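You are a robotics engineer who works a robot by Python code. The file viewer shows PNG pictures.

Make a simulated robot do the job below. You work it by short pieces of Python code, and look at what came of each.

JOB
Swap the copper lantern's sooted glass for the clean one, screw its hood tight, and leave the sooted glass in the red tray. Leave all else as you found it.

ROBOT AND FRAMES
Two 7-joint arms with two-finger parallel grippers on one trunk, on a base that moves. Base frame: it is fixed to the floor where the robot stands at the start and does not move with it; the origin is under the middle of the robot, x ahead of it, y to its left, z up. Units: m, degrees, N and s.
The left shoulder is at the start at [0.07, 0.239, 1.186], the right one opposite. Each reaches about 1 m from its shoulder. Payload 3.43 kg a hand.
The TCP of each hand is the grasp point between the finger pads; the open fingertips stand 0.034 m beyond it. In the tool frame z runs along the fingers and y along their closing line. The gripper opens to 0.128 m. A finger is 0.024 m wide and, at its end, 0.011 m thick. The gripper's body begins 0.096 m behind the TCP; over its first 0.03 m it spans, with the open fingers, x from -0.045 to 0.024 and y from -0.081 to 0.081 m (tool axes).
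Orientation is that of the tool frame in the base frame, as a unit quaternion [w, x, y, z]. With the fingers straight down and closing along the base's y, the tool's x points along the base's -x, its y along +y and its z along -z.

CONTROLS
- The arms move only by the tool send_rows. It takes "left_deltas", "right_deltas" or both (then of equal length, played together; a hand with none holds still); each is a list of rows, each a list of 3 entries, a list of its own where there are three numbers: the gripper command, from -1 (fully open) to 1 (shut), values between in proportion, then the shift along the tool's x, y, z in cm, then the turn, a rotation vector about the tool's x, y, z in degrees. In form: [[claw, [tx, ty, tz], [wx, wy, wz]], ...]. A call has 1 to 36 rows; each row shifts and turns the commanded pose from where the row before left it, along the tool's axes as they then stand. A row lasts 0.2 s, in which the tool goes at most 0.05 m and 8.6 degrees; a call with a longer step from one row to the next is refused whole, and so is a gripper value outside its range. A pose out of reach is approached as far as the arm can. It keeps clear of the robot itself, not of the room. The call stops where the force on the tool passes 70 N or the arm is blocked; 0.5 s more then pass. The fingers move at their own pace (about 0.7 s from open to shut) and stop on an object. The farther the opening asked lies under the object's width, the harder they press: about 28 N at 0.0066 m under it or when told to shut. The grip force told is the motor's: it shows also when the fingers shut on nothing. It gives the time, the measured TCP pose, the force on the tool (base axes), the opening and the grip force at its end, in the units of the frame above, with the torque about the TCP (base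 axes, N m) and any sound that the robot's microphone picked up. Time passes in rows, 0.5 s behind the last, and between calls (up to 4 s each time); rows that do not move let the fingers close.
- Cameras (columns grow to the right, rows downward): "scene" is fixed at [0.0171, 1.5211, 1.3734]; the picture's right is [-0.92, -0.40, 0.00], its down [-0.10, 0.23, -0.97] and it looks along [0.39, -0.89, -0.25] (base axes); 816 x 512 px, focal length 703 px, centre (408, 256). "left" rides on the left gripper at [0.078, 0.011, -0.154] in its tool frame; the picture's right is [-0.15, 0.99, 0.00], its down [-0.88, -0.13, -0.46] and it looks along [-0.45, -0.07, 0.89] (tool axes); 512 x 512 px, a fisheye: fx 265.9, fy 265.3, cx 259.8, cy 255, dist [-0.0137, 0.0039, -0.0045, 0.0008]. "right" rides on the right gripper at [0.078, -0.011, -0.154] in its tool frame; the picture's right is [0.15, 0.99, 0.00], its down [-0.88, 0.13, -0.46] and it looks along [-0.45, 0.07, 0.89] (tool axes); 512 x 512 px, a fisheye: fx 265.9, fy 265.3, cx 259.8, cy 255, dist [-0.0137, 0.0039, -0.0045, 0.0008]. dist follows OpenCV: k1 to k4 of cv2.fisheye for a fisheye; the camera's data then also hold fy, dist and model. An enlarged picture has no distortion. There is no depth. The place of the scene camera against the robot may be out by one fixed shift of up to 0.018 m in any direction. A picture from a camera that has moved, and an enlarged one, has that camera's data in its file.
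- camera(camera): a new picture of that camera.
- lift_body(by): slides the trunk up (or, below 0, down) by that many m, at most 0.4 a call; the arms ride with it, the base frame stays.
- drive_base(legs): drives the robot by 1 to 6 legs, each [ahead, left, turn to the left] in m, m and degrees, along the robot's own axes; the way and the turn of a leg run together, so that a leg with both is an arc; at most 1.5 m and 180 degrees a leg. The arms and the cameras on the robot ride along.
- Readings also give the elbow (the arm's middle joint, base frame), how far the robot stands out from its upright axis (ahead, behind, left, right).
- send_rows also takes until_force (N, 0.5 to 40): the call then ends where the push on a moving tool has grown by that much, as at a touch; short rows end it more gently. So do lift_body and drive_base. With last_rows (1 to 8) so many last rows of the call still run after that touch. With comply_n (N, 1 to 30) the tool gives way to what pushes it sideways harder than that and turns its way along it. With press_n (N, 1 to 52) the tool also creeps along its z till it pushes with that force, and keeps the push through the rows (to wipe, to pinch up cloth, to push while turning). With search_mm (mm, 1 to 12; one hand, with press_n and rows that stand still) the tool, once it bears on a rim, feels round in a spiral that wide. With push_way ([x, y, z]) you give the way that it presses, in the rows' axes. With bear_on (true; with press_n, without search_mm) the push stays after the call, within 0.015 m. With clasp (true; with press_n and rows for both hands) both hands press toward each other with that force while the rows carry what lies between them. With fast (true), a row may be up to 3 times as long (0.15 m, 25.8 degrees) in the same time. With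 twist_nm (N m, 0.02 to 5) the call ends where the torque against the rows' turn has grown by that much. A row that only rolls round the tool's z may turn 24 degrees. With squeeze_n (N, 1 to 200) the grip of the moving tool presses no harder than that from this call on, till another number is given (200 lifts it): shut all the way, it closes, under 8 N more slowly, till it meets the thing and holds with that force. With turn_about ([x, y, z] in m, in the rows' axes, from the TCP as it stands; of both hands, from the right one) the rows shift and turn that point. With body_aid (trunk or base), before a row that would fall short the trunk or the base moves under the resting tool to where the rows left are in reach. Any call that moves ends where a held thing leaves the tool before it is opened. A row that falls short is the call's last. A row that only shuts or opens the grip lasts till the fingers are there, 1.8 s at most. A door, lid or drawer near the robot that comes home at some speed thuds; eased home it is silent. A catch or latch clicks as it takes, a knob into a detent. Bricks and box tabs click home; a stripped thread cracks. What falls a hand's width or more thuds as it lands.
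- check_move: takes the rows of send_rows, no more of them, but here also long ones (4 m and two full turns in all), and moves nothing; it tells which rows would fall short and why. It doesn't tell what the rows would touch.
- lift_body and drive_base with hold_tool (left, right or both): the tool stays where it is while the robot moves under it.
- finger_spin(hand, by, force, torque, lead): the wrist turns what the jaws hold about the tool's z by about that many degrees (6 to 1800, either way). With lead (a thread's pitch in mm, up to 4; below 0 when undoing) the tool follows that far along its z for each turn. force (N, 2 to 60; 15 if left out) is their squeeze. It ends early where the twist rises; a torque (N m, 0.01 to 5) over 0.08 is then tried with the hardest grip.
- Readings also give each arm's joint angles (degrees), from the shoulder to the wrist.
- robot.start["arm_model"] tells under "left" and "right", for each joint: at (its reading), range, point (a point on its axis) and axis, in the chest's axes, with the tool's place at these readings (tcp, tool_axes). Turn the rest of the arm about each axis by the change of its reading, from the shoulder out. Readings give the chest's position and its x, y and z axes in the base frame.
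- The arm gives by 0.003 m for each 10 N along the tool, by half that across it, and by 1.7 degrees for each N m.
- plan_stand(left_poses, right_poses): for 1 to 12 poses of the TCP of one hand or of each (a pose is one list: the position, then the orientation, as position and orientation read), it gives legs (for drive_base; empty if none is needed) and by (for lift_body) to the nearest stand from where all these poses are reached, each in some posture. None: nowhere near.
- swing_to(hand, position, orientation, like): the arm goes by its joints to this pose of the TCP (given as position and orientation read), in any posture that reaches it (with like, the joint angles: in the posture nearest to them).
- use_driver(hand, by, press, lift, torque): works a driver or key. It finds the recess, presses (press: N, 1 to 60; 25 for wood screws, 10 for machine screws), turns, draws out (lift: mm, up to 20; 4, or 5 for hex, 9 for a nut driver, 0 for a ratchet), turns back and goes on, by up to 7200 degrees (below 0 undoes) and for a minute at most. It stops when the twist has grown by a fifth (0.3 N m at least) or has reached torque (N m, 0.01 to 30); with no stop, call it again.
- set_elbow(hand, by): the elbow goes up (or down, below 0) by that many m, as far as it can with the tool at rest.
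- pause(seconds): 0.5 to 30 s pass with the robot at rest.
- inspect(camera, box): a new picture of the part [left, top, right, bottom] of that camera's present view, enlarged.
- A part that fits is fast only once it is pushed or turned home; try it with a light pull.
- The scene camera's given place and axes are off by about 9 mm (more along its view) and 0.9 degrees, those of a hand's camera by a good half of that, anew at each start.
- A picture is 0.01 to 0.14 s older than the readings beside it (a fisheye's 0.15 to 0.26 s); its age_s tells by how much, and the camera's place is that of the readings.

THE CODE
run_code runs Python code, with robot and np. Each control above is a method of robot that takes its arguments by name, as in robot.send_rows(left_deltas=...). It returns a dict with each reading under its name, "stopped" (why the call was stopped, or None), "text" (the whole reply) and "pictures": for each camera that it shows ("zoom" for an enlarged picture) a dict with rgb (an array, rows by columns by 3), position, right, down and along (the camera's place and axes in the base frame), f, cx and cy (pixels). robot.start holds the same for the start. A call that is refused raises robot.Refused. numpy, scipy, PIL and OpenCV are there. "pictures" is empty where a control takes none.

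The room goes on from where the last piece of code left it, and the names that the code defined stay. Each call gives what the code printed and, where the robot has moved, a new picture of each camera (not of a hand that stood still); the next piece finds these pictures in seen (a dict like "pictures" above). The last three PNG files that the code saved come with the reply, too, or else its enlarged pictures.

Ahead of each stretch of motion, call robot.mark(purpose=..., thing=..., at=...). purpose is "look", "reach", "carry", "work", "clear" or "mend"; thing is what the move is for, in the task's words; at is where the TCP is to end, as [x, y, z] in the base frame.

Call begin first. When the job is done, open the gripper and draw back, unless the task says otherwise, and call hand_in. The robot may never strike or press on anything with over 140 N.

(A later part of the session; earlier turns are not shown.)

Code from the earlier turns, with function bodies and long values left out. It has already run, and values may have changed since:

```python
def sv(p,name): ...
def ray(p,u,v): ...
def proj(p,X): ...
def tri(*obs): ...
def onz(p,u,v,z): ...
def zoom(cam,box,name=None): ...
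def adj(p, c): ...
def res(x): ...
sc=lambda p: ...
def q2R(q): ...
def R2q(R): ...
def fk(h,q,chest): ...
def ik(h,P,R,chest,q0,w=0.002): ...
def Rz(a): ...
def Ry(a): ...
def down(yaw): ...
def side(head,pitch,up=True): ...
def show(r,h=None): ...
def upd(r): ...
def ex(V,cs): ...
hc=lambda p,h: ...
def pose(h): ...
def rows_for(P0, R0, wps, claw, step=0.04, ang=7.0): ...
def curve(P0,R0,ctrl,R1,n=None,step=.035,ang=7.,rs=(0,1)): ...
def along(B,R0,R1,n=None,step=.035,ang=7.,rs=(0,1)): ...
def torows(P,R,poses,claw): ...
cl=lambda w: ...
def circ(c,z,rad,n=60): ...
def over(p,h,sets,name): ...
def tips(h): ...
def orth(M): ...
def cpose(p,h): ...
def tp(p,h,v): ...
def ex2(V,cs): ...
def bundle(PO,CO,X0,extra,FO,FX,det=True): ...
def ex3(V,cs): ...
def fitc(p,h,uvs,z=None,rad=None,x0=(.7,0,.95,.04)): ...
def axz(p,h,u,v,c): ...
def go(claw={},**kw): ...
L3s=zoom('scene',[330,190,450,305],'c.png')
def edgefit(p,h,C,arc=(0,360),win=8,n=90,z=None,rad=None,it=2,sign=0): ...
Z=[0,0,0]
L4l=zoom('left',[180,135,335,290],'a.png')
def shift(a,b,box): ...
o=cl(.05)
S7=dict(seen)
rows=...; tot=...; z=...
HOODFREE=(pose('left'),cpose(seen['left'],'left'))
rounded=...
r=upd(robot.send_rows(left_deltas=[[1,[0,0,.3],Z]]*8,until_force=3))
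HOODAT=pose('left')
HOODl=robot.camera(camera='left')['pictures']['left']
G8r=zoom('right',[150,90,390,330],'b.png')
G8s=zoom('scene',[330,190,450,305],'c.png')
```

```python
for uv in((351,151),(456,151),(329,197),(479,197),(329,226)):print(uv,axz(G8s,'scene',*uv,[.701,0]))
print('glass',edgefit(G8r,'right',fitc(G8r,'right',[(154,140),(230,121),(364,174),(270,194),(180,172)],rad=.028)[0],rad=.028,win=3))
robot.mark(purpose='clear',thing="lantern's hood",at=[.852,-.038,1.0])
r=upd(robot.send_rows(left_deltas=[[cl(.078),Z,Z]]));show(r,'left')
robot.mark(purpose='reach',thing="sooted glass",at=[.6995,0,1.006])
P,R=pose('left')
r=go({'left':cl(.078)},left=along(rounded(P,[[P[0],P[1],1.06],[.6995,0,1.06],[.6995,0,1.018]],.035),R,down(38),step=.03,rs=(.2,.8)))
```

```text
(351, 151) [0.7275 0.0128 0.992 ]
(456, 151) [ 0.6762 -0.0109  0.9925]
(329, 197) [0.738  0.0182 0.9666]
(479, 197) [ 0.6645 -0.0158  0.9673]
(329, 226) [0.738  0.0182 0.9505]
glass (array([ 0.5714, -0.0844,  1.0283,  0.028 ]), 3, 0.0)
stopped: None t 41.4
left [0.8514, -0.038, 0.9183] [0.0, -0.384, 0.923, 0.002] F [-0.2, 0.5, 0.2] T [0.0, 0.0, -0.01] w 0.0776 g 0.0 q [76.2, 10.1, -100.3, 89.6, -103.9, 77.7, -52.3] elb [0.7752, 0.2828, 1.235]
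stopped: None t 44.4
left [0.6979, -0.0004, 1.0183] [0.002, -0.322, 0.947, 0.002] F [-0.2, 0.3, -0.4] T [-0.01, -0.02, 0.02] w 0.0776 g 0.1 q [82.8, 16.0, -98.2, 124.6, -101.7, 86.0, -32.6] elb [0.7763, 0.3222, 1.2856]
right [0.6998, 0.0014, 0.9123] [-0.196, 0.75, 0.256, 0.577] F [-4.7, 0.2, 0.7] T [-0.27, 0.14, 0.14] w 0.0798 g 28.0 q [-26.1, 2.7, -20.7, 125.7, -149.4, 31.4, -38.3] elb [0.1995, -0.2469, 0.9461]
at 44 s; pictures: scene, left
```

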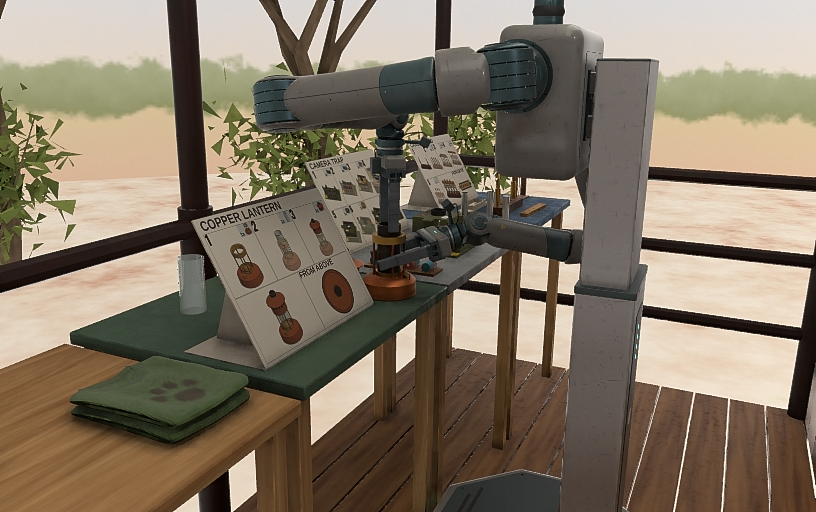

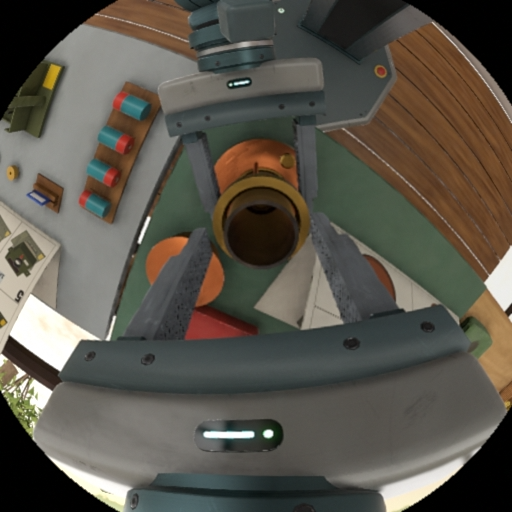

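```python
G9l=zoom('left',[195,160,325,290]);G9r=zoom('right',[150,90,390,330],'b.png');G9s=zoom('scene',[330,190,450,305],'c.png')
P,R=cpose(G9l,'left');print(P)
Ci=edgefit(G9l,'left',[.699,0,.992,.0255],z=.992,win=6);print(Ci,R.T@(Ci[0][:3]-P))
Cr=edgefit(G9l,'left',[.699,0,.967,.04],arc=(140,300),z=.967,win=10);print(Cr,R.T@(Cr[0][:3]-P))
over(G9l,'left',[circ(c[0],c[0][2],c[0][3],24) for c in(Ci,Cr)]+[tips('left')],'a.png')
```

```text
[0.6987 0.0004 1.0161]
(array([0.6976, 0.0005, 0.992 , 0.0256]), 59, 0.1508196721311475) [0.001  0.0007 0.0241]
(array([0.6963, 0.0006, 0.967 , 0.0393]), 82, 0.06097560975609756) [0.002  0.0016 0.0491]
at 44 s; pictures: b.png, c.png, a.png
```

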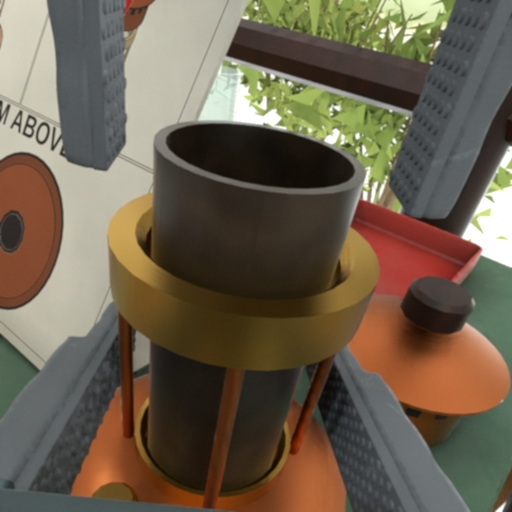

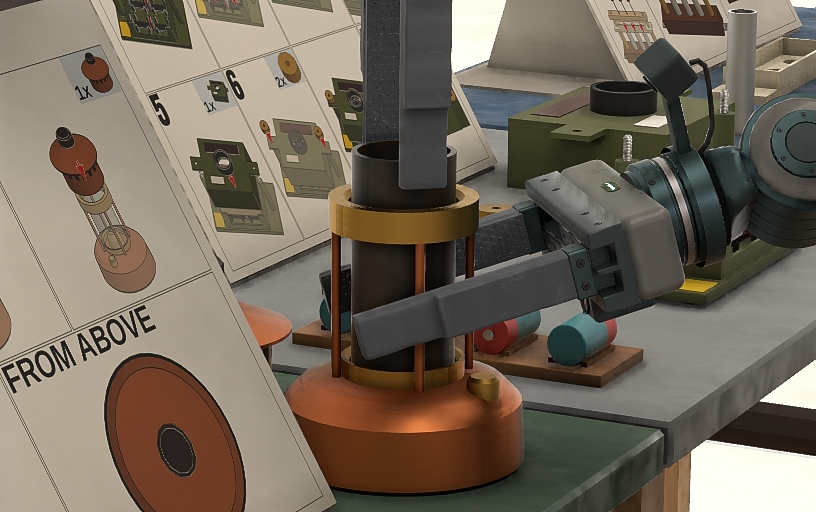

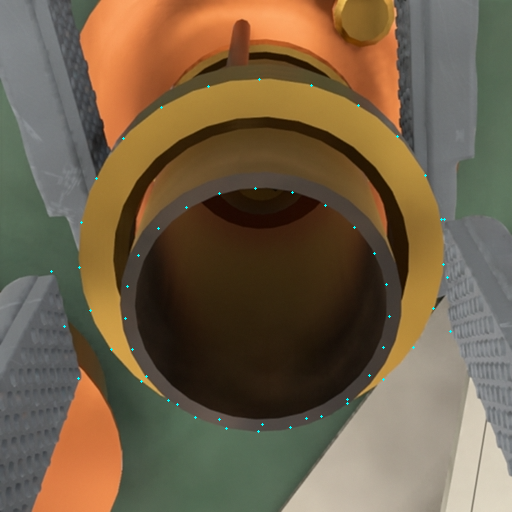

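```python
r=upd(robot.send_rows(left_deltas=[[cl(.078),[.06,.04,.6],Z],[cl(.07),[.05,.04,.5],Z],[cl(.07),Z,Z],[1,Z,Z],[1,Z,Z]],squeeze_n=14));show(r,'left')
SEAT=pose('left');SEATl=zoom('left',[195,160,325,290]);SEATr=zoom('right',[150,90,390,330]);print(cpose(SEATl,'left')[0])
if .05<r['left_width']<.06 and np.linalg.norm(r['left_wrist_force'])<8:
    robot.mark(purpose='carry',thing="sooted glass, to the red tray",at=[1.0,.055,.96])
    P,R=pose('left')
    r=go({'left':1},left=curve(P,R,[P+[0,0,.118]],R,n=10),until_force=10)
U1l=zoom('left',[195,160,325,290],'a.png');U1r=zoom('right',[150,90,390,330],'b.png');U1s=zoom('scene',[330,150,450,265],'c.png')
```

```text
stopped: None t 46.5
left [0.6971, 0.0007, 1.0066] [0.001, -0.323, 0.946, -0.002] F [0.2, 0.3, 0.2] T [0.04, -0.02, 0.02] w 0.0568 g 13.7 q [81.7, 16.3, -98.9, 124.4, -103.3, 85.3, -32.8] elb [0.7767, 0.3269, 1.2759]
[0.6982 0.0021 1.0069]
stopped: None t 51.7
left [0.6971, 0.0004, 1.1239] [0.001, -0.324, 0.946, -0.002] F [-0.3, 0.3, -0.3] T [0.01, 0.01, 0.02] w 0.0568 g 13.9 q [91.7, 16.4, -88.7, 126.7, -87.9, 90.5, -31.7] elb [0.7808, 0.3282, 1.3555]
right [0.7002, 0.0015, 0.9123] [-0.196, 0.75, 0.256, 0.577] F [-2.8, 1.3, 0.1] T [-0.16, -0.02, -0.1] w 0.0798 g 28.3 q [-26.0, 2.7, -20.7, 125.7, -149.3, 31.4, -38.3] elb [0.1995, -0.2484, 0.9475]
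at 52 s; pictures: scene, left, a.png, b.png, c.png
```

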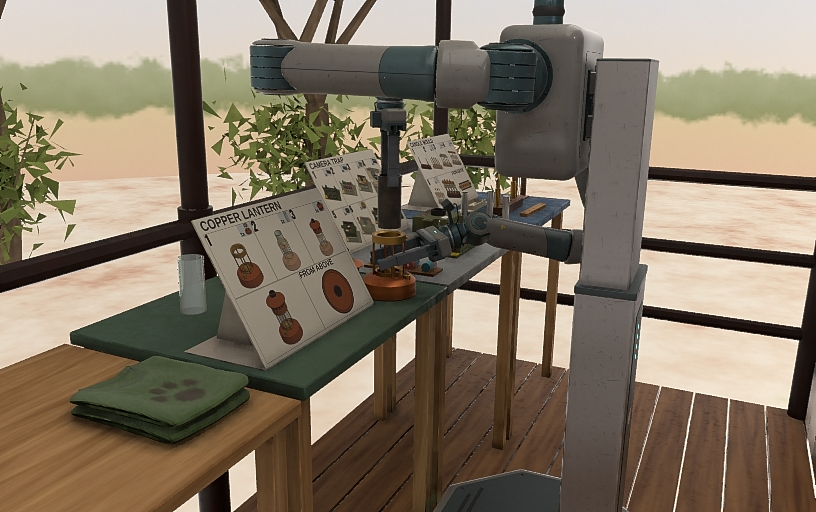

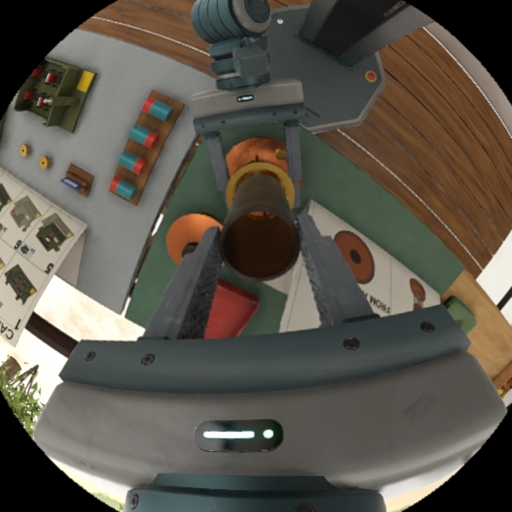

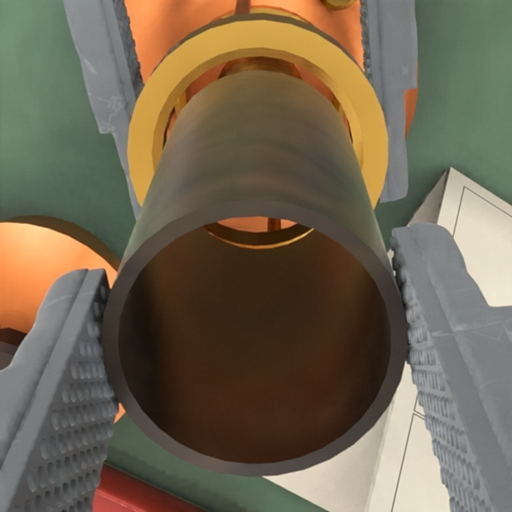

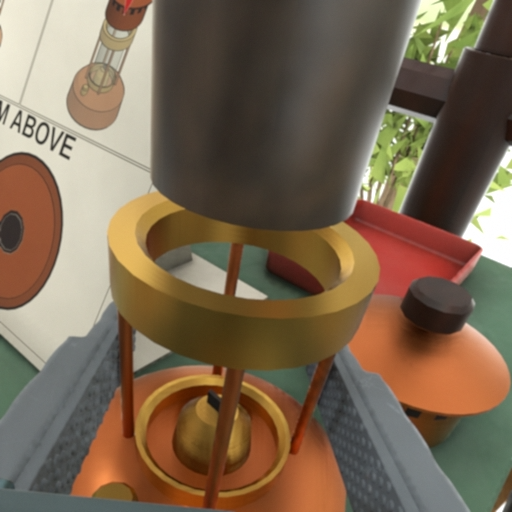

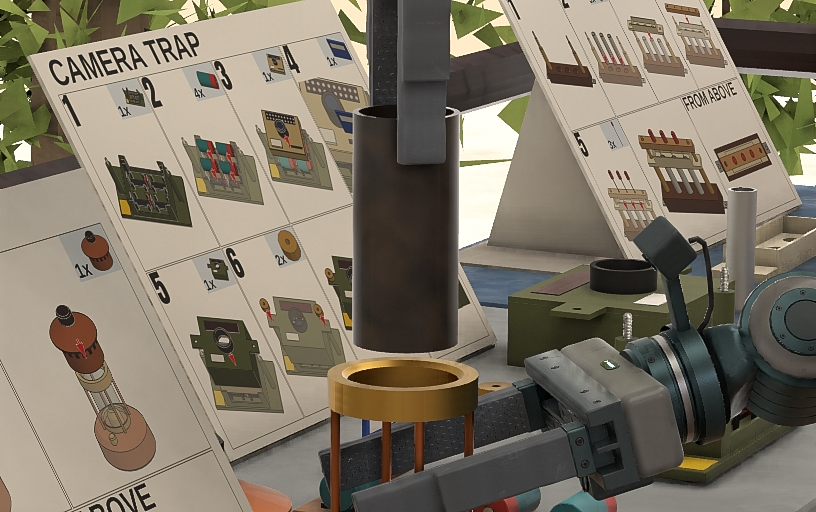

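```python
P,R=pose('left');OUT=(P,R,cpose(U1l,'left'));print(OUT[2][0])
ps=along(rounded(P,[P+[0,0,.02],[.87,-.015,1.145],[1.0,.052,1.11],[1.0,.052,.975]],.05),R,down(38),step=.03)
c=robot.check_move(left_deltas=torows(P,R,ps,1))['text'];print(c)
if c.startswith('every'):r=go({'left':1},left=ps)
```

```text
[0.6971 0.0016 1.1243]
every row is in reach
stopped: None t 56.1
left [1.002, 0.0497, 0.9747] [0.001, -0.324, 0.946, -0.002] F [0.2, 0.4, -1.4] T [0.02, 0.01, -0.01] w 0.0568 g 13.7 q [80.1, 13.1, -93.3, 66.8, -96.9, 80.8, -87.5] elb [0.7785, 0.3032, 1.27]
right [0.7003, 0.0015, 0.9123] [-0.195, 0.751, 0.255, 0.577] F [-2.3, 0.8, 0.1] T [-0.18, 0.09, -0.1] w 0.0798 g 28.0 q [-26.1, 2.6, -20.7, 125.9, -149.5, 31.6, -38.3] elb [0.1978, -0.2466, 0.947]
at 56 s; pictures: scene, left
```

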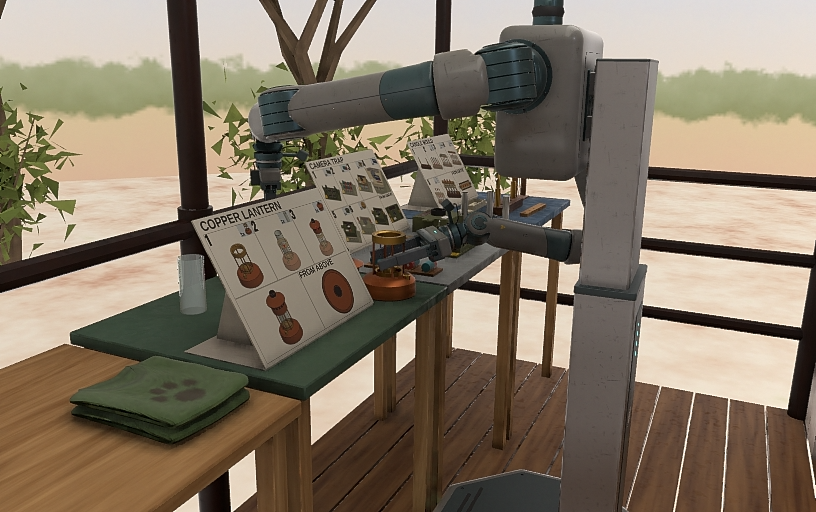

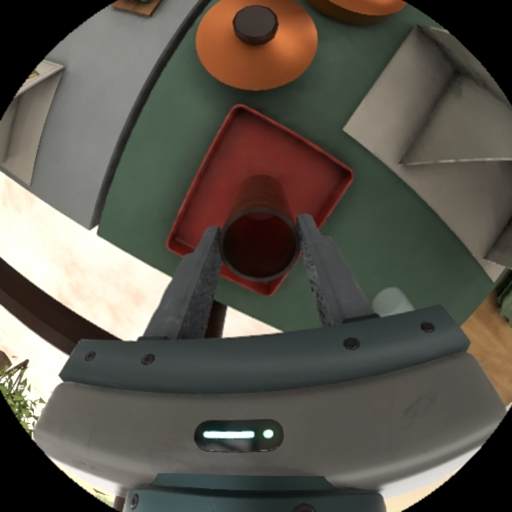

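```python
r=upd(robot.send_rows(left_deltas=[[1,[0,0,.3],Z]]*8,until_force=2.5));show(r,'left')
if r['stopped'] and .953<r['left_position'][2]<.965:
    robot.mark(purpose='clear',thing="sooted glass",at=[1.0,.05,1.02])
    r=upd(robot.send_rows(left_deltas=[[cl(.085),Z,Z]]));show(r,'left')
    robot.mark(purpose='reach',thing="clean glass",at=[1.045,.306,.957])
    P,R=pose('left')
    ps=along(rounded(P,[[P[0],P[1],1.03],[1.045,.306,1.03],[1.045,.306,.995]],.03),R,down(38),step=.035)
    c=robot.check_move(left_deltas=torows(P,R,ps,1))['text'];print(c)
    if c.startswith('every'):r=go({'left':cl(.085)},left=ps)
C1l=zoom('left',[195,160,325,290],'a.png');C1r=zoom('right',[150,90,390,330],'b.png');C1s=zoom('scene',[140,215,250,325],'c.png')
```

```text
stopped: stopped in row 7 (left hand): the force on the tool changed by as much as was asked; the commanded pose now lies on the row's line, as far along as the tool got t 58.0
left [1.0007, 0.0519, 0.9605] [0.001, -0.324, 0.946, -0.002] F [0.4, 0.1, -1.5] T [-0.03, -0.02, 0.01] w 0.0568 g 14.2 q [79.1, 13.1, -93.7, 66.3, -97.5, 79.8, -87.9] elb [0.777, 0.3022, 1.2584]
stopped: None t 58.5
left [1.0011, 0.0514, 0.9605] [-0.001, -0.323, 0.946, 0.003] F [-0.3, -1.4, -0.5] T [-0.01, -0.03, -0.01] w 0.0849 g 0.2 q [79.1, 12.6, -93.9, 65.6, -97.4, 80.2, -88.1] elb [0.7774, 0.2992, 1.2622]
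every row is in reach
stopped: None t 62.1
left [1.0433, 0.306, 0.9952] [0.003, -0.327, 0.945, 0.001] F [0.7, 0.9, -0.1] T [-0.04, 0.02, 0.0] w 0.0849 g 0.1 q [81.4, 32.9, -91.1, 62.5, -94.2, 81.3, -111.6] elb [0.733, 0.4419, 1.2845]
right [0.7, 0.0018, 0.9123] [-0.195, 0.751, 0.255, 0.577] F [-2.7, -1.6, 0.5] T [0.23, -0.15, 0.19] w 0.0798 g 28.2 q [-26.2, 2.7, -20.7, 125.9, -149.4, 31.5, -38.3] elb [0.1978, -0.2466, 0.947]
at 62 s; pictures: scene, left, a.png, b.png, c.png
```

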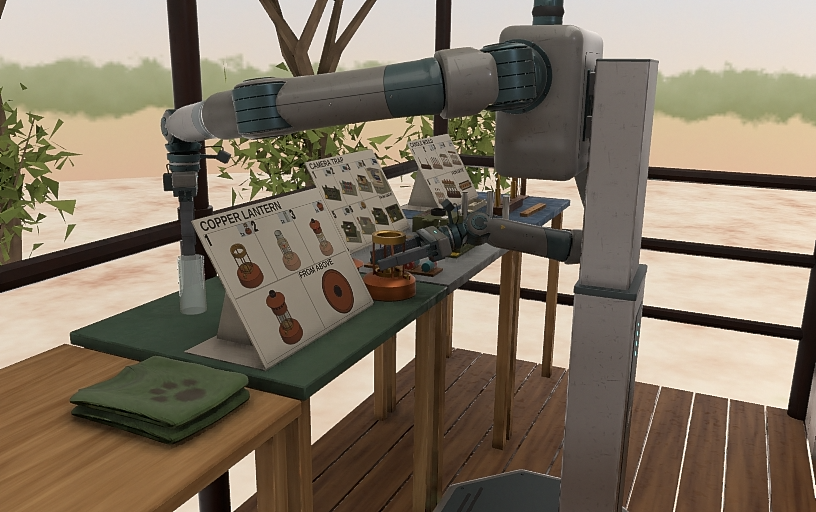

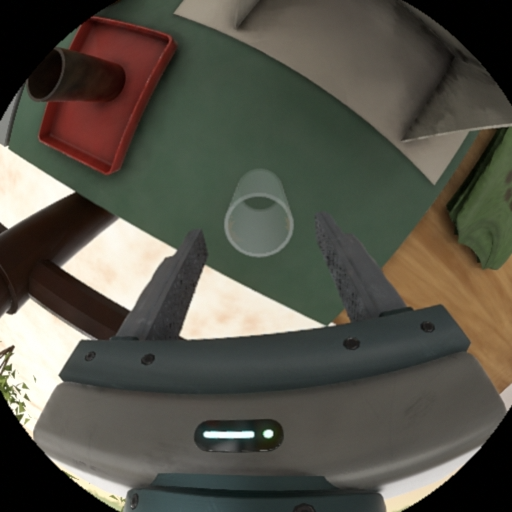

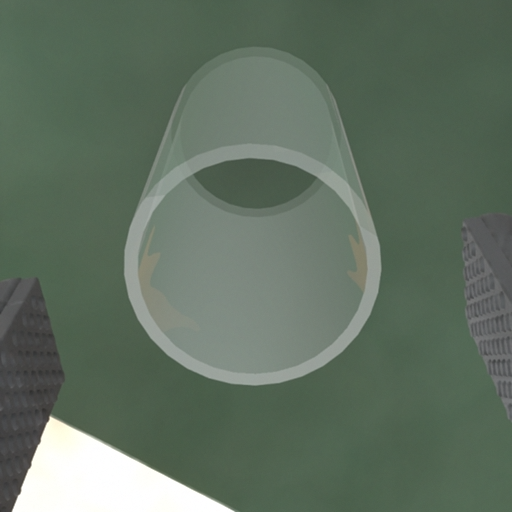

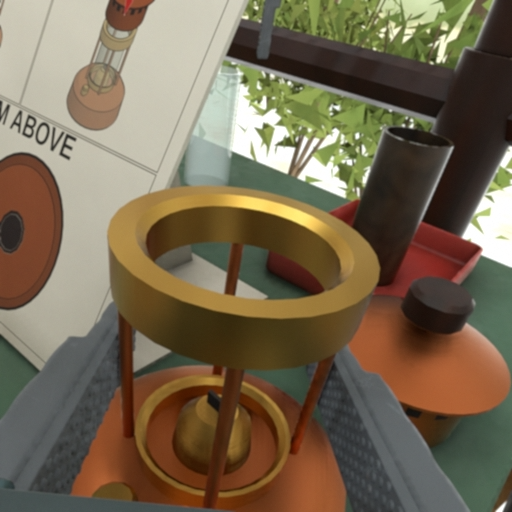

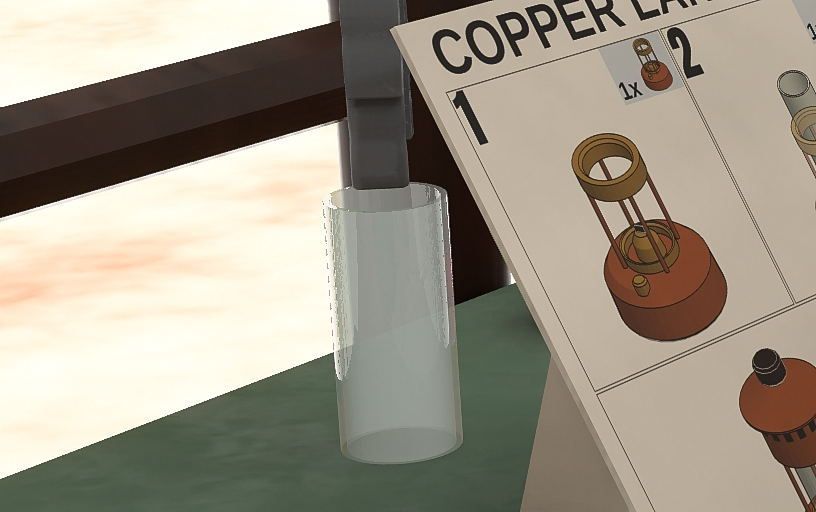

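```python
P,R=cpose(U1l,'left')
Cs=fitc(U1l,'left',[(104,340),(258,200),(411,338),(258,476)],rad=.0283,x0=(.7,0,1.11,.028));print(Cs);REF=R.T@(Cs[0][:3]-P);print('sooted in hand',REF)
P,R=cpose(C1l,'left');print(P)
Ct=fitc(C1l,'left',[(124,266),(252,144),(381,262),(252,385)],rad=.0283,x0=(1.04,.3,.943,.028));print(Ct,R.T@(Ct[0][:3]-P))
Cb=fitc(C1l,'left',[(255,47),(257,218),(200,67),(312,69)],rad=.0283,x0=(1.04,.3,.82,.028));print(Cb)
```

```text
(array([0.6975, 0.0025, 1.1103, 0.0283]), array([ 0.1, -0.1,  0.1, -0.1, -0. ]))
sooted in hand [-0.0009  0.0006  0.014 ]
[1.0423 0.306  0.9954]
(array([1.0434, 0.3058, 0.9425, 0.0283]), array([ 0., -0.,  0., -0., -0.])) [-0.0005 -0.0007  0.0529]
(array([1.0433, 0.3048, 0.8198, 0.0283]), array([-0., -0.,  0.,  0., -0.]))
at 62 s; pictures: none, as the robot has not moved
```

```python
P,R=pose('left');ps=curve(P,R,[P+R@[.0002,-.0011,.0385]],down(38),n=4);ps+=[ps[-1]]*3
r=go({'left':[cl(.085)]*2+[cl(.072)]*3+[1,1]},left=ps,squeeze_n=14)
if .053<r['left_width']<.06 and np.linalg.norm(r['left_wrist_force'])<8:
    robot.mark(purpose='carry',thing="clean glass, into the lantern",at=SEAT[0].tolist())
    P,R=pose('left')
    ps=along(rounded(P,[P+[0,0,.1],[1.01,.2,1.15],[.94,-.015,1.15],[.697,.001,1.15],[.697,.001,1.125]],.05),R,down(38),step=.032)
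    c=robot.check_move(left_deltas=torows(P,R,ps,1))['text'];print(len(ps),c)
    if c.startswith('every'):r=go({'left':1},left=ps)
U2l=zoom('left',[195,160,325,290],'a.png');U2r=zoom('right',[150,90,390,330],'b.png');U2s=zoom('scene',[330,150,450,265],'c.png')
```

```text
stopped: None t 64.5
left [1.0433, 0.3059, 0.9575] [-0.002, -0.327, 0.945, -0.002] F [-0.5, -0.5, -0.9] T [-0.03, 0.02, -0.01] w 0.0566 g 13.1 q [78.3, 31.4, -91.2, 59.0, -94.6, 78.5, -113.6] elb [0.7326, 0.4324, 1.2669]
right [0.6999, 0.0019, 0.9123] [-0.195, 0.751, 0.255, 0.577] F [-0.5, 1.0, 0.0] T [-0.24, 0.12, -0.39] w 0.0798 g 27.5 q [-26.2, 2.7, -20.7, 125.9, -149.4, 31.4, -38.3] elb [0.1978, -0.2466, 0.947]
27 every row is in reach
stopped: None t 70.8
left [0.6975, 0.001, 1.1263] [-0.002, -0.327, 0.945, -0.002] F [0.5, 0.9, -1.2] T [0.0, -0.03, 0.0] w 0.0566 g 13.0 q [91.6, 16.6, -88.5, 126.7, -87.6, 90.4, -31.5] elb [0.7814, 0.3281, 1.3578]
right [0.6997, 0.0017, 0.9123] [-0.197, 0.75, 0.257, 0.577] F [-2.5, 2.1, 0.9] T [-0.27, 0.17, 0.08] w 0.0798 g 27.7 q [-26.0, 2.8, -20.8, 125.8, -149.3, 31.5, -38.3] elb [0.1999, -0.2507, 0.9471]
at 71 s; pictures: scene, left, a.png, b.png, c.png
```

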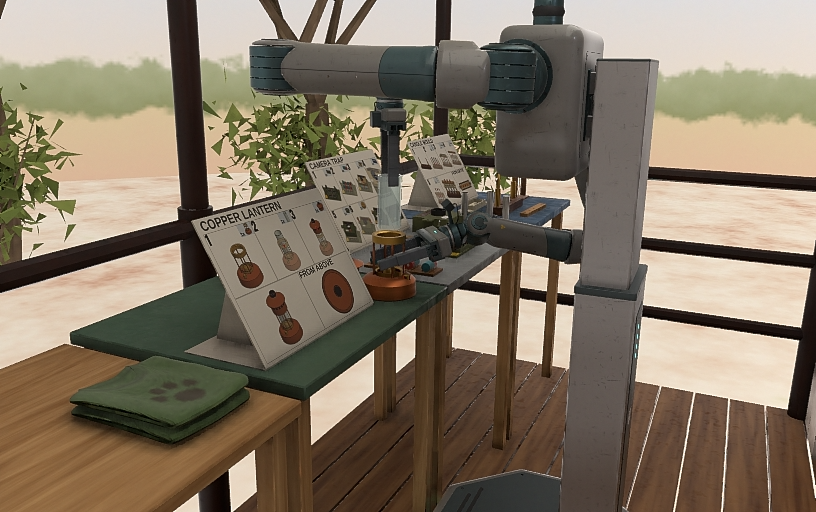

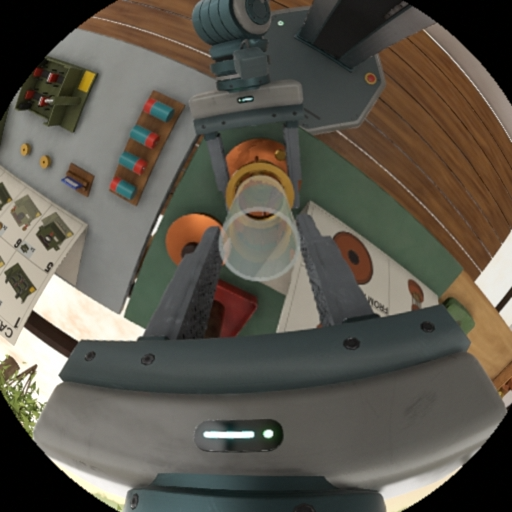

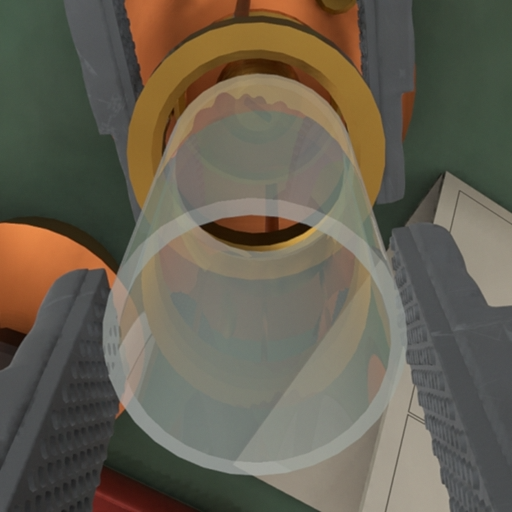

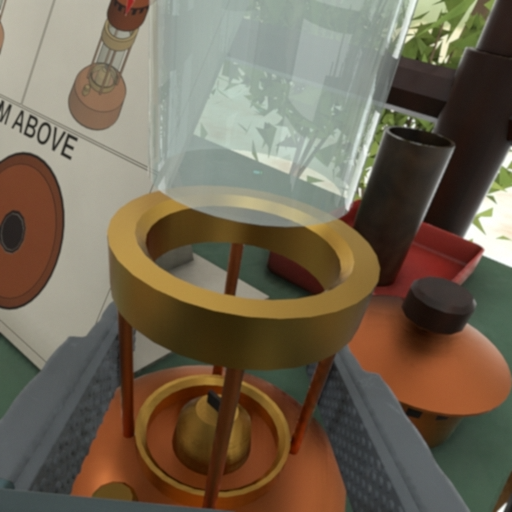

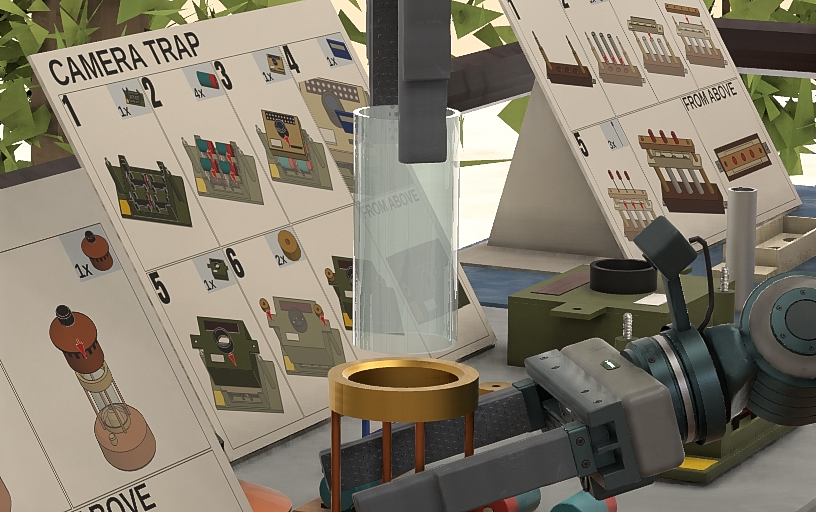

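```python
P,R=pose('left');d=np.array([.0009,0,0])
ps=[(P+d+[0,0,-z],R) for z in(.008,.016,.024,.04,.06,.08,.1,.106,.110,.113,.116,.119,.122,.125)]
r=go({'left':1},left=ps,until_force=3)
U3l=zoom('left',[195,160,325,290],'a.png');U3r=zoom('right',[150,90,390,330],'b.png');U3s=zoom('scene',[330,190,450,305],'c.png');print(cpose(U3l,'left')[0])
```

```text
stopped: stopped in row 13 (left hand): the force on the tool changed by as much as was asked; the commanded pose now lies on the row's line, as far along as the tool got t 76.6
left [0.6983, 0.0013, 1.0083] [0.0, -0.323, 0.946, 0.0] F [-1.0, 0.7, -0.7] T [0.01, 0.02, 0.01] w 0.0566 g 13.1 q [82.0, 16.4, -98.3, 124.6, -102.6, 85.8, -32.9] elb [0.7764, 0.3303, 1.2789]
right [0.6995, 0.0018, 0.9123] [-0.197, 0.75, 0.258, 0.576] F [-2.4, 2.0, -0.1] T [-0.23, -0.08, -0.4] w 0.0798 g 28.2 q [-26.1, 2.5, -20.6, 126.5, -149.7, 32.3, -38.1] elb [0.1985, -0.2459, 0.942]
[0.6975 0.0024 1.0057]
at 77 s; pictures: scene, left, a.png, b.png, c.png
```

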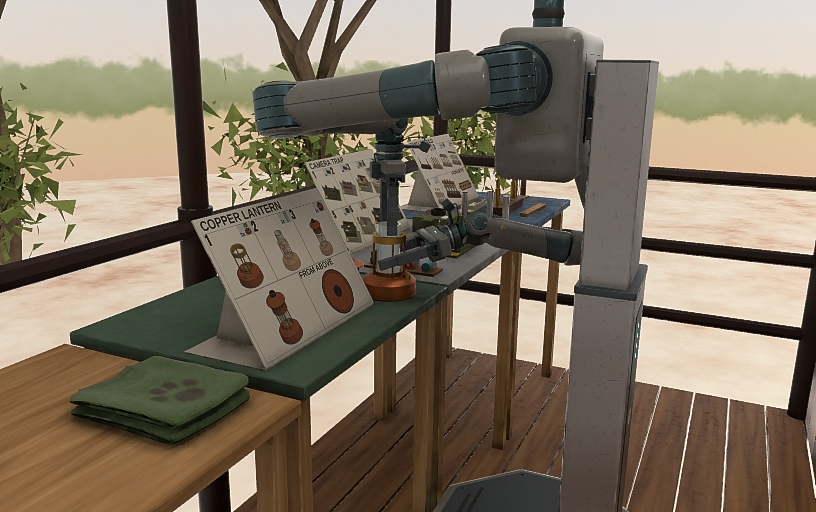

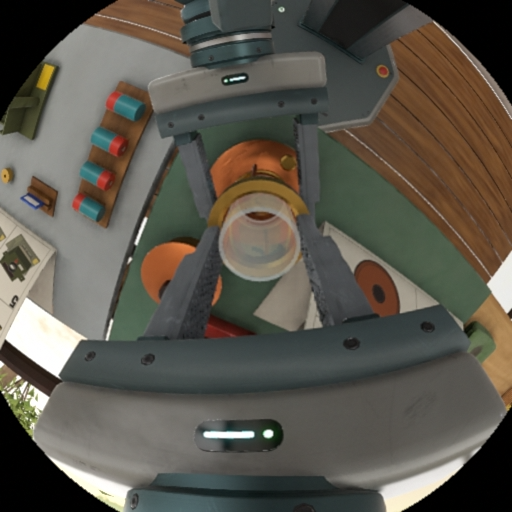

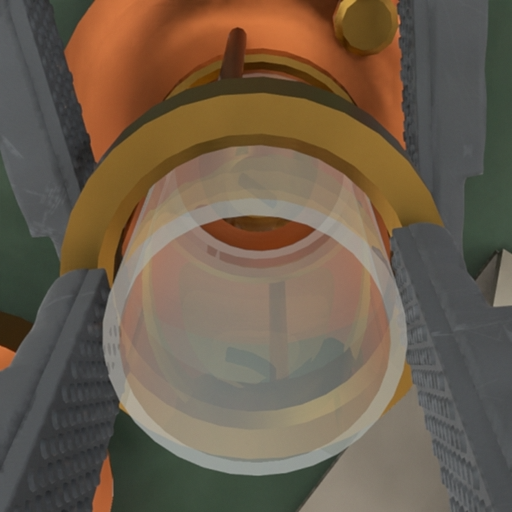

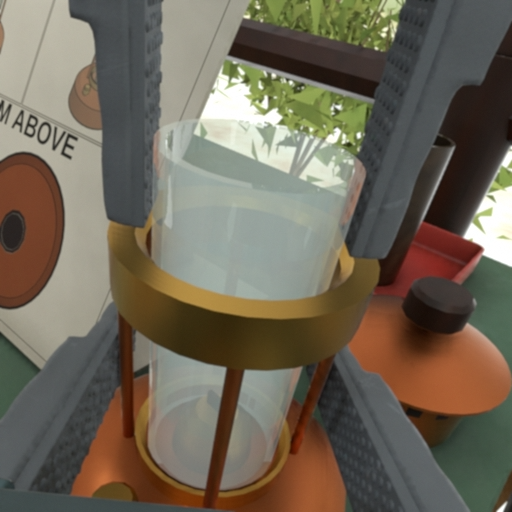

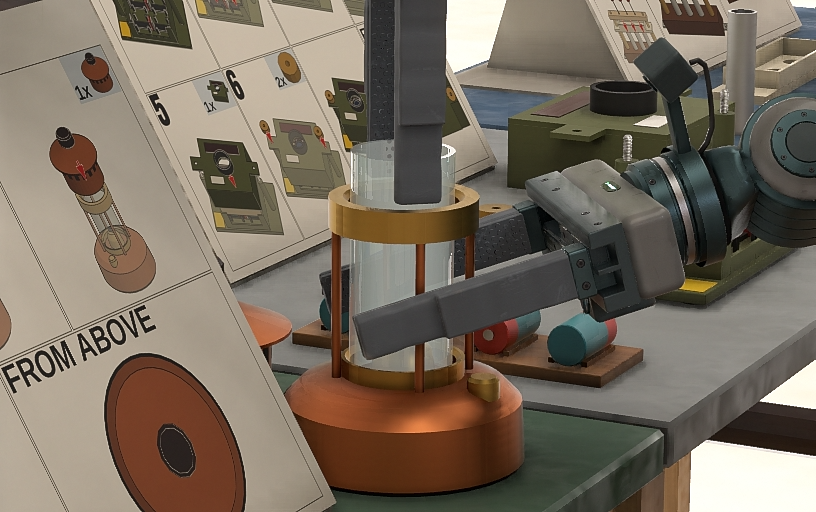

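```python
robot.mark(purpose='clear',thing="clean glass",at=[.698,.001,1.06])
r=upd(robot.send_rows(left_deltas=[[cl(.075),Z,Z]]));show(r,'left')
robot.mark(purpose='reach',thing="lantern's hood knob",at=HOODAT[0].tolist())
P,R=pose('left');H=HOODAT[0]
ps=along(rounded(P,[[P[0],P[1],1.06],[H[0],H[1],1.06],[H[0],H[1],.932]],.03),R,down(135),step=.03,ang=7.6,rs=(.08,.9))
rows=torows(P,R,ps,1);print(len(ps),max(np.linalg.norm(x[2]) for x in rows))
c=robot.check_move(left_deltas=rows)['text'];print(c)
if c.startswith('every'):r=go({'left':[cl(.075)]*8+[cl(.066)]*(len(ps)-8)},left=ps)
H1l=zoom('left',[180,135,335,290],'a.png');H1r=zoom('right',[150,90,390,330],'b.png');H1s=zoom('scene',[330,190,450,305],'c.png')
P,R=cpose(H1l,'left');C=edgefit(H1l,'left',[H[0],H[1],.864,.0578],arc=(250,380),z=.864,win=14);print(P,C,R.T@(C[0][:3]-P))
```

```text
stopped: None t 77.2
left [0.6984, 0.001, 1.0085] [0.0, -0.323, 0.946, 0.0] F [0.4, 0.8, 0.7] T [0.02, -0.02, -0.02] w 0.0746 g 0.0 q [82.0, 16.4, -98.3, 124.6, -102.6, 85.7, -32.9] elb [0.7764, 0.3303, 1.2789]
19 6.8191987972124855
every row is in reach
stopped: None t 81.4
left [0.8506, -0.0383, 0.9315] [0.0, 0.925, -0.379, -0.003] F [0.2, 0.0, -0.6] T [0.0, 0.02, -0.01] w 0.0658 g 0.0 q [74.6, 10.7, -95.5, 90.7, -105.3, 82.3, 37.3] elb [0.7717, 0.2865, 1.2265]
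right [0.6983, 0.0013, 0.9114] [-0.198, 0.75, 0.258, 0.576] F [-2.2, 1.8, -0.1] T [-0.35, 0.02, -0.33] w 0.0798 g 27.5 q [-26.2, 2.6, -20.7, 126.5, -149.5, 32.2, -38.1] elb [0.1974, -0.2466, 0.9407]
[ 0.8503 -0.0385  0.9305] (array([ 0.8508, -0.0407,  0.864 ,  0.0565]), 90, 0.03777777777777778) [0.0022 0.001  0.0665]
at 81 s; pictures: scene, left, a.png, b.png, c.png
```

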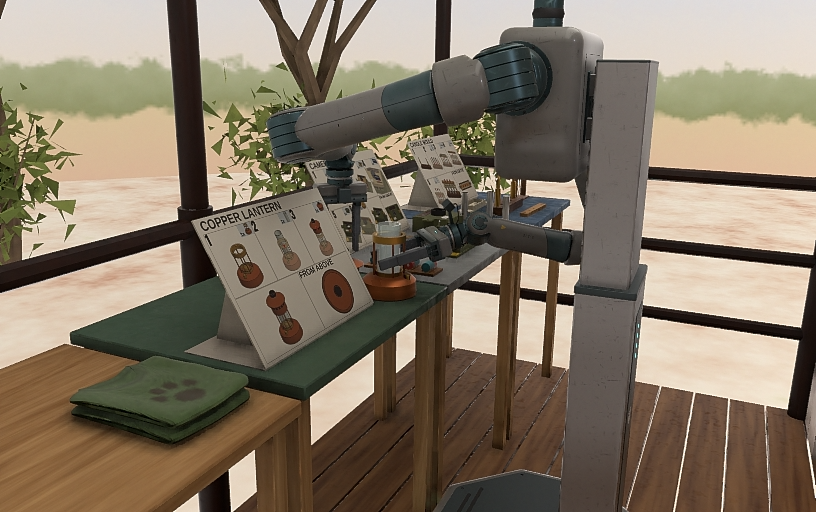

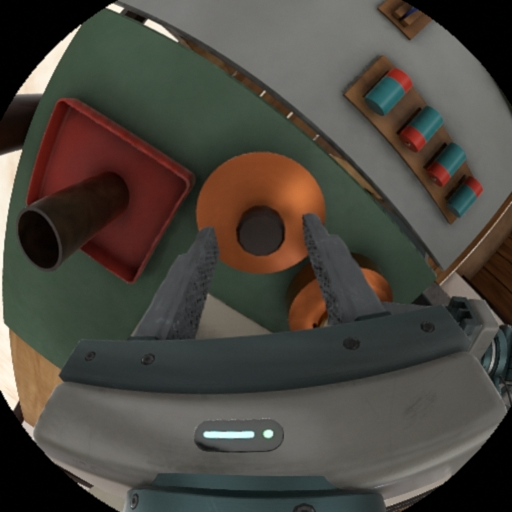

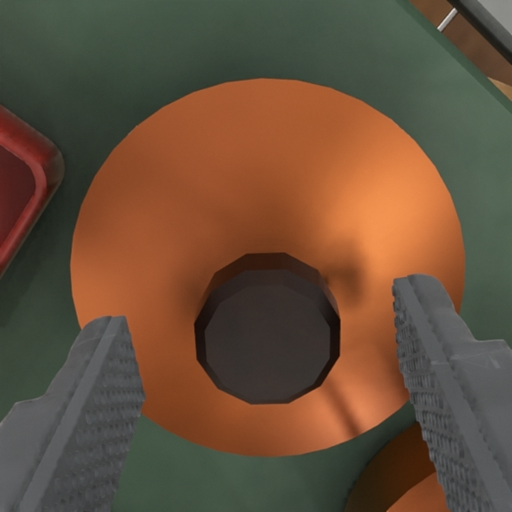

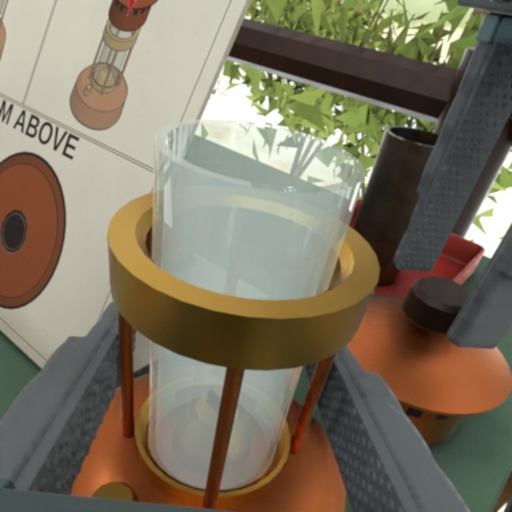

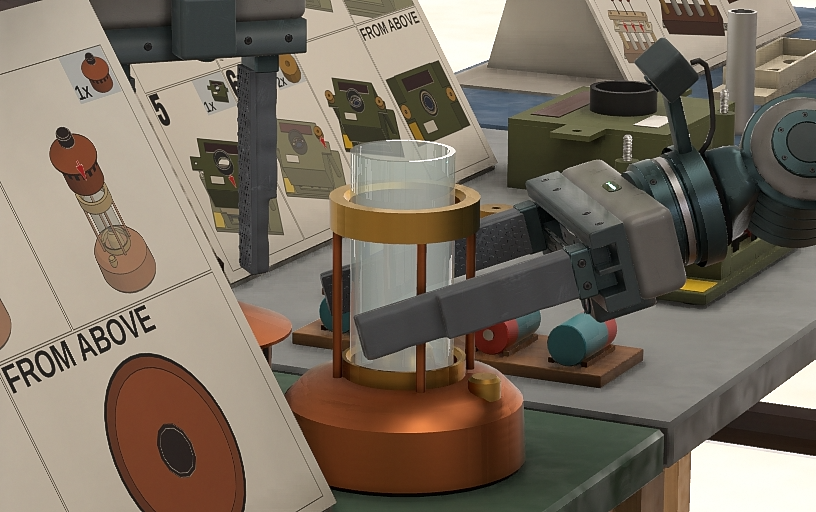

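```python
P4,R4=cpose(L4l,'left');C4=edgefit(L4l,'left',[.7,0,1.0015,.0578],rad=.0578,win=12);HREF=R4.T@(C4[0][:3]-P4)
P,R=cpose(H1l,'left');C=edgefit(H1l,'left',C[0],rad=.0578,win=12);d=R.T@(C[0][:3]-P)-HREF;print(C4,HREF,C,d)
assert abs(d[:2]).max()<.004 and .009<d[2]<.017
r=upd(robot.send_rows(left_deltas=[[cl(.06),(d*50).tolist(),Z],[cl(.052),(d*50).tolist(),Z],[cl(.052),Z,Z],[1,Z,Z],[1,Z,Z]],squeeze_n=200));show(r,'left')
if .034<r['left_width']<.04:
    robot.mark(purpose='carry',thing="lantern's hood, onto the lantern",at=[.698,.001,1.061])
    P,R=pose('left')
    ps=along(rounded(P,[[P[0],P[1],1.14],[.6975,.001,1.14],[.6975,.001,1.105]],.03),R,down(232),step=.03,rs=(.25,.95))
    rows=torows(P,R,ps,1);print(len(ps),max(np.linalg.norm(x[2]) for x in rows))
    c=robot.check_move(left_deltas=rows)['text'];print(c)
    if c.startswith('every'):r=go({'left':1},left=ps)
H2l=zoom('left',[180,135,335,290],'a.png');H2r=zoom('right',[140,20,410,290],'b.png');H2s=zoom('scene',[330,150,450,265],'c.png')
```

```text
(array([0.6991, 0.0012, 1.0015, 0.0578]), 74, 0.07837837837837838) [-0.001  -0.0002  0.0542] (array([ 0.8498, -0.0392,  0.8583,  0.0578]), 76, 0.046052631578947366) [0.0015 0.0009 0.018 ]
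Traceback (most recent call last):
  File "code41", line 4, in <module>
    assert abs(d[:2]).max()<.004 and .009<d[2]<.017
           ^^^^^^^^^^^^^^^^^^^^^^^^^^^^^^^^^^^^^^^^
AssertionError
at 81 s; pictures: none, as the robot has not moved
```

```python
H1l=zoom('left',[180,135,335,290],'a.png')
P,R=cpose(H1l,'left');C=edgefit(H1l,'left',C[0],rad=.0578,win=12);d=R.T@(C[0][:3]-P)-HREF;print(P,C,d)
P5,R5=cpose(HOODl,'left');C5=edgefit(HOODl,'left',C[0],rad=.0578,win=5);print(C5,R5.T@(C5[0][:3]-P5))
zoom('right',[300,170,400,270],'b.png')
```

```text
[ 0.8503 -0.0385  0.9305] (array([ 0.8498, -0.0392,  0.8583,  0.0578]), 75, 0.04933333333333333) [0.0015 0.0009 0.018 ]
(array([ 0.8513, -0.0391,  0.8645,  0.0578]), 64, 0.08923076923076921) [ 0.0008 -0.0006  0.0531]
at 81 s; pictures: a.png, b.png
```

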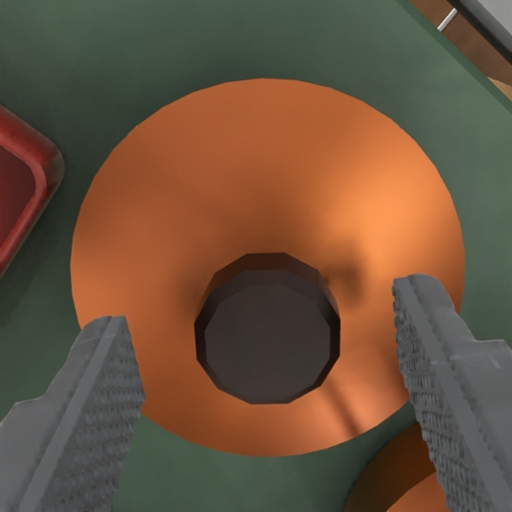

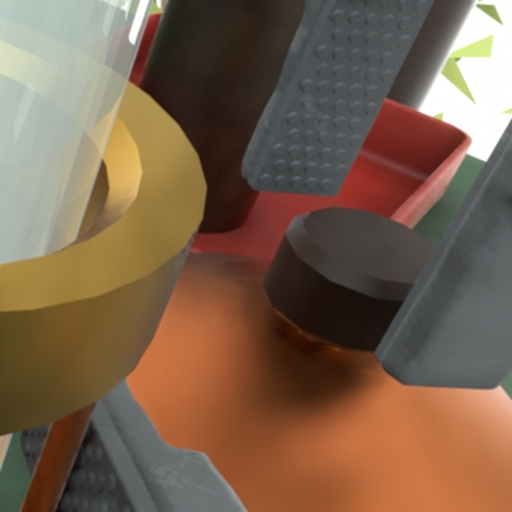

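```python
d=np.array([.0015,.0008,.015])
r=upd(robot.send_rows(left_deltas=[[cl(.06),(d*50).tolist(),Z],[cl(.052),(d*50).tolist(),Z],[cl(.052),Z,Z],[1,Z,Z],[1,Z,Z]],squeeze_n=200));show(r,'left')
if .034<r['left_width']<.04:
    robot.mark(purpose='carry',thing="lantern's hood, onto the lantern",at=[.698,.001,1.061])
    P,R=pose('left')
    ps=along(rounded(P,[[P[0],P[1],1.14],[.6975,.001,1.14],[.6975,.001,1.107]],.03),R,down(232),step=.03,rs=(.25,.95))
    rows=torows(P,R,ps,1);print(len(ps),max(np.linalg.norm(x[2]) for x in rows))
    c=robot.check_move(left_deltas=rows)['text'];print(c)
    if c.startswith('every'):r=go({'left':1},left=ps)
H2l=zoom('left',[180,135,335,290],'a.png');H2r=zoom('right',[140,20,410,290],'b.png');H2s=zoom('scene',[330,150,450,265],'c.png')
P,R=cpose(H2l,'left');C=edgefit(H2l,'left',np.r_[P+R@HREF,.0578],rad=.0578,win=12);print(P,C,R.T@(C[0][:3]-P))
```

```text
stopped: None t 82.8
left [0.8521, -0.0397, 0.918] [-0.001, 0.925, -0.38, 0.0] F [0.6, -0.2, 4.1] T [0.06, -0.16, -0.03] w 0.0367 g 28.3 q [73.6, 10.3, -96.1, 89.6, -106.6, 81.2, 37.0] elb [0.7688, 0.2817, 1.2162]
24 6.1649762667742145
every row is in reach
stopped: None t 88.1
left [0.6975, 0.0011, 1.1055] [0.001, 0.9, 0.435, -0.002] F [-0.2, 0.6, -1.9] T [0.03, 0.01, 0.04] w 0.0367 g 27.8 q [86.1, 16.7, -85.8, 126.6, -91.2, 94.6, 161.6] elb [0.782, 0.3301, 1.3125]
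right [0.6982, 0.0013, 0.9114] [-0.197, 0.75, 0.257, 0.577] F [-1.8, 1.0, 0.6] T [0.07, -0.13, 0.17] w 0.0798 g 27.7 q [-26.2, 2.7, -20.7, 126.3, -149.5, 32.0, -38.2] elb [0.2005, -0.2475, 0.9457]
[0.6997 0.0014 1.1037] (array([ 0.6983, -0.0004,  1.0511,  0.0578]), 72, 0.10416666666666667) [-0.0021 -0.      0.0526]
at 88 s; pictures: scene, left, a.png, b.png, c.png
```

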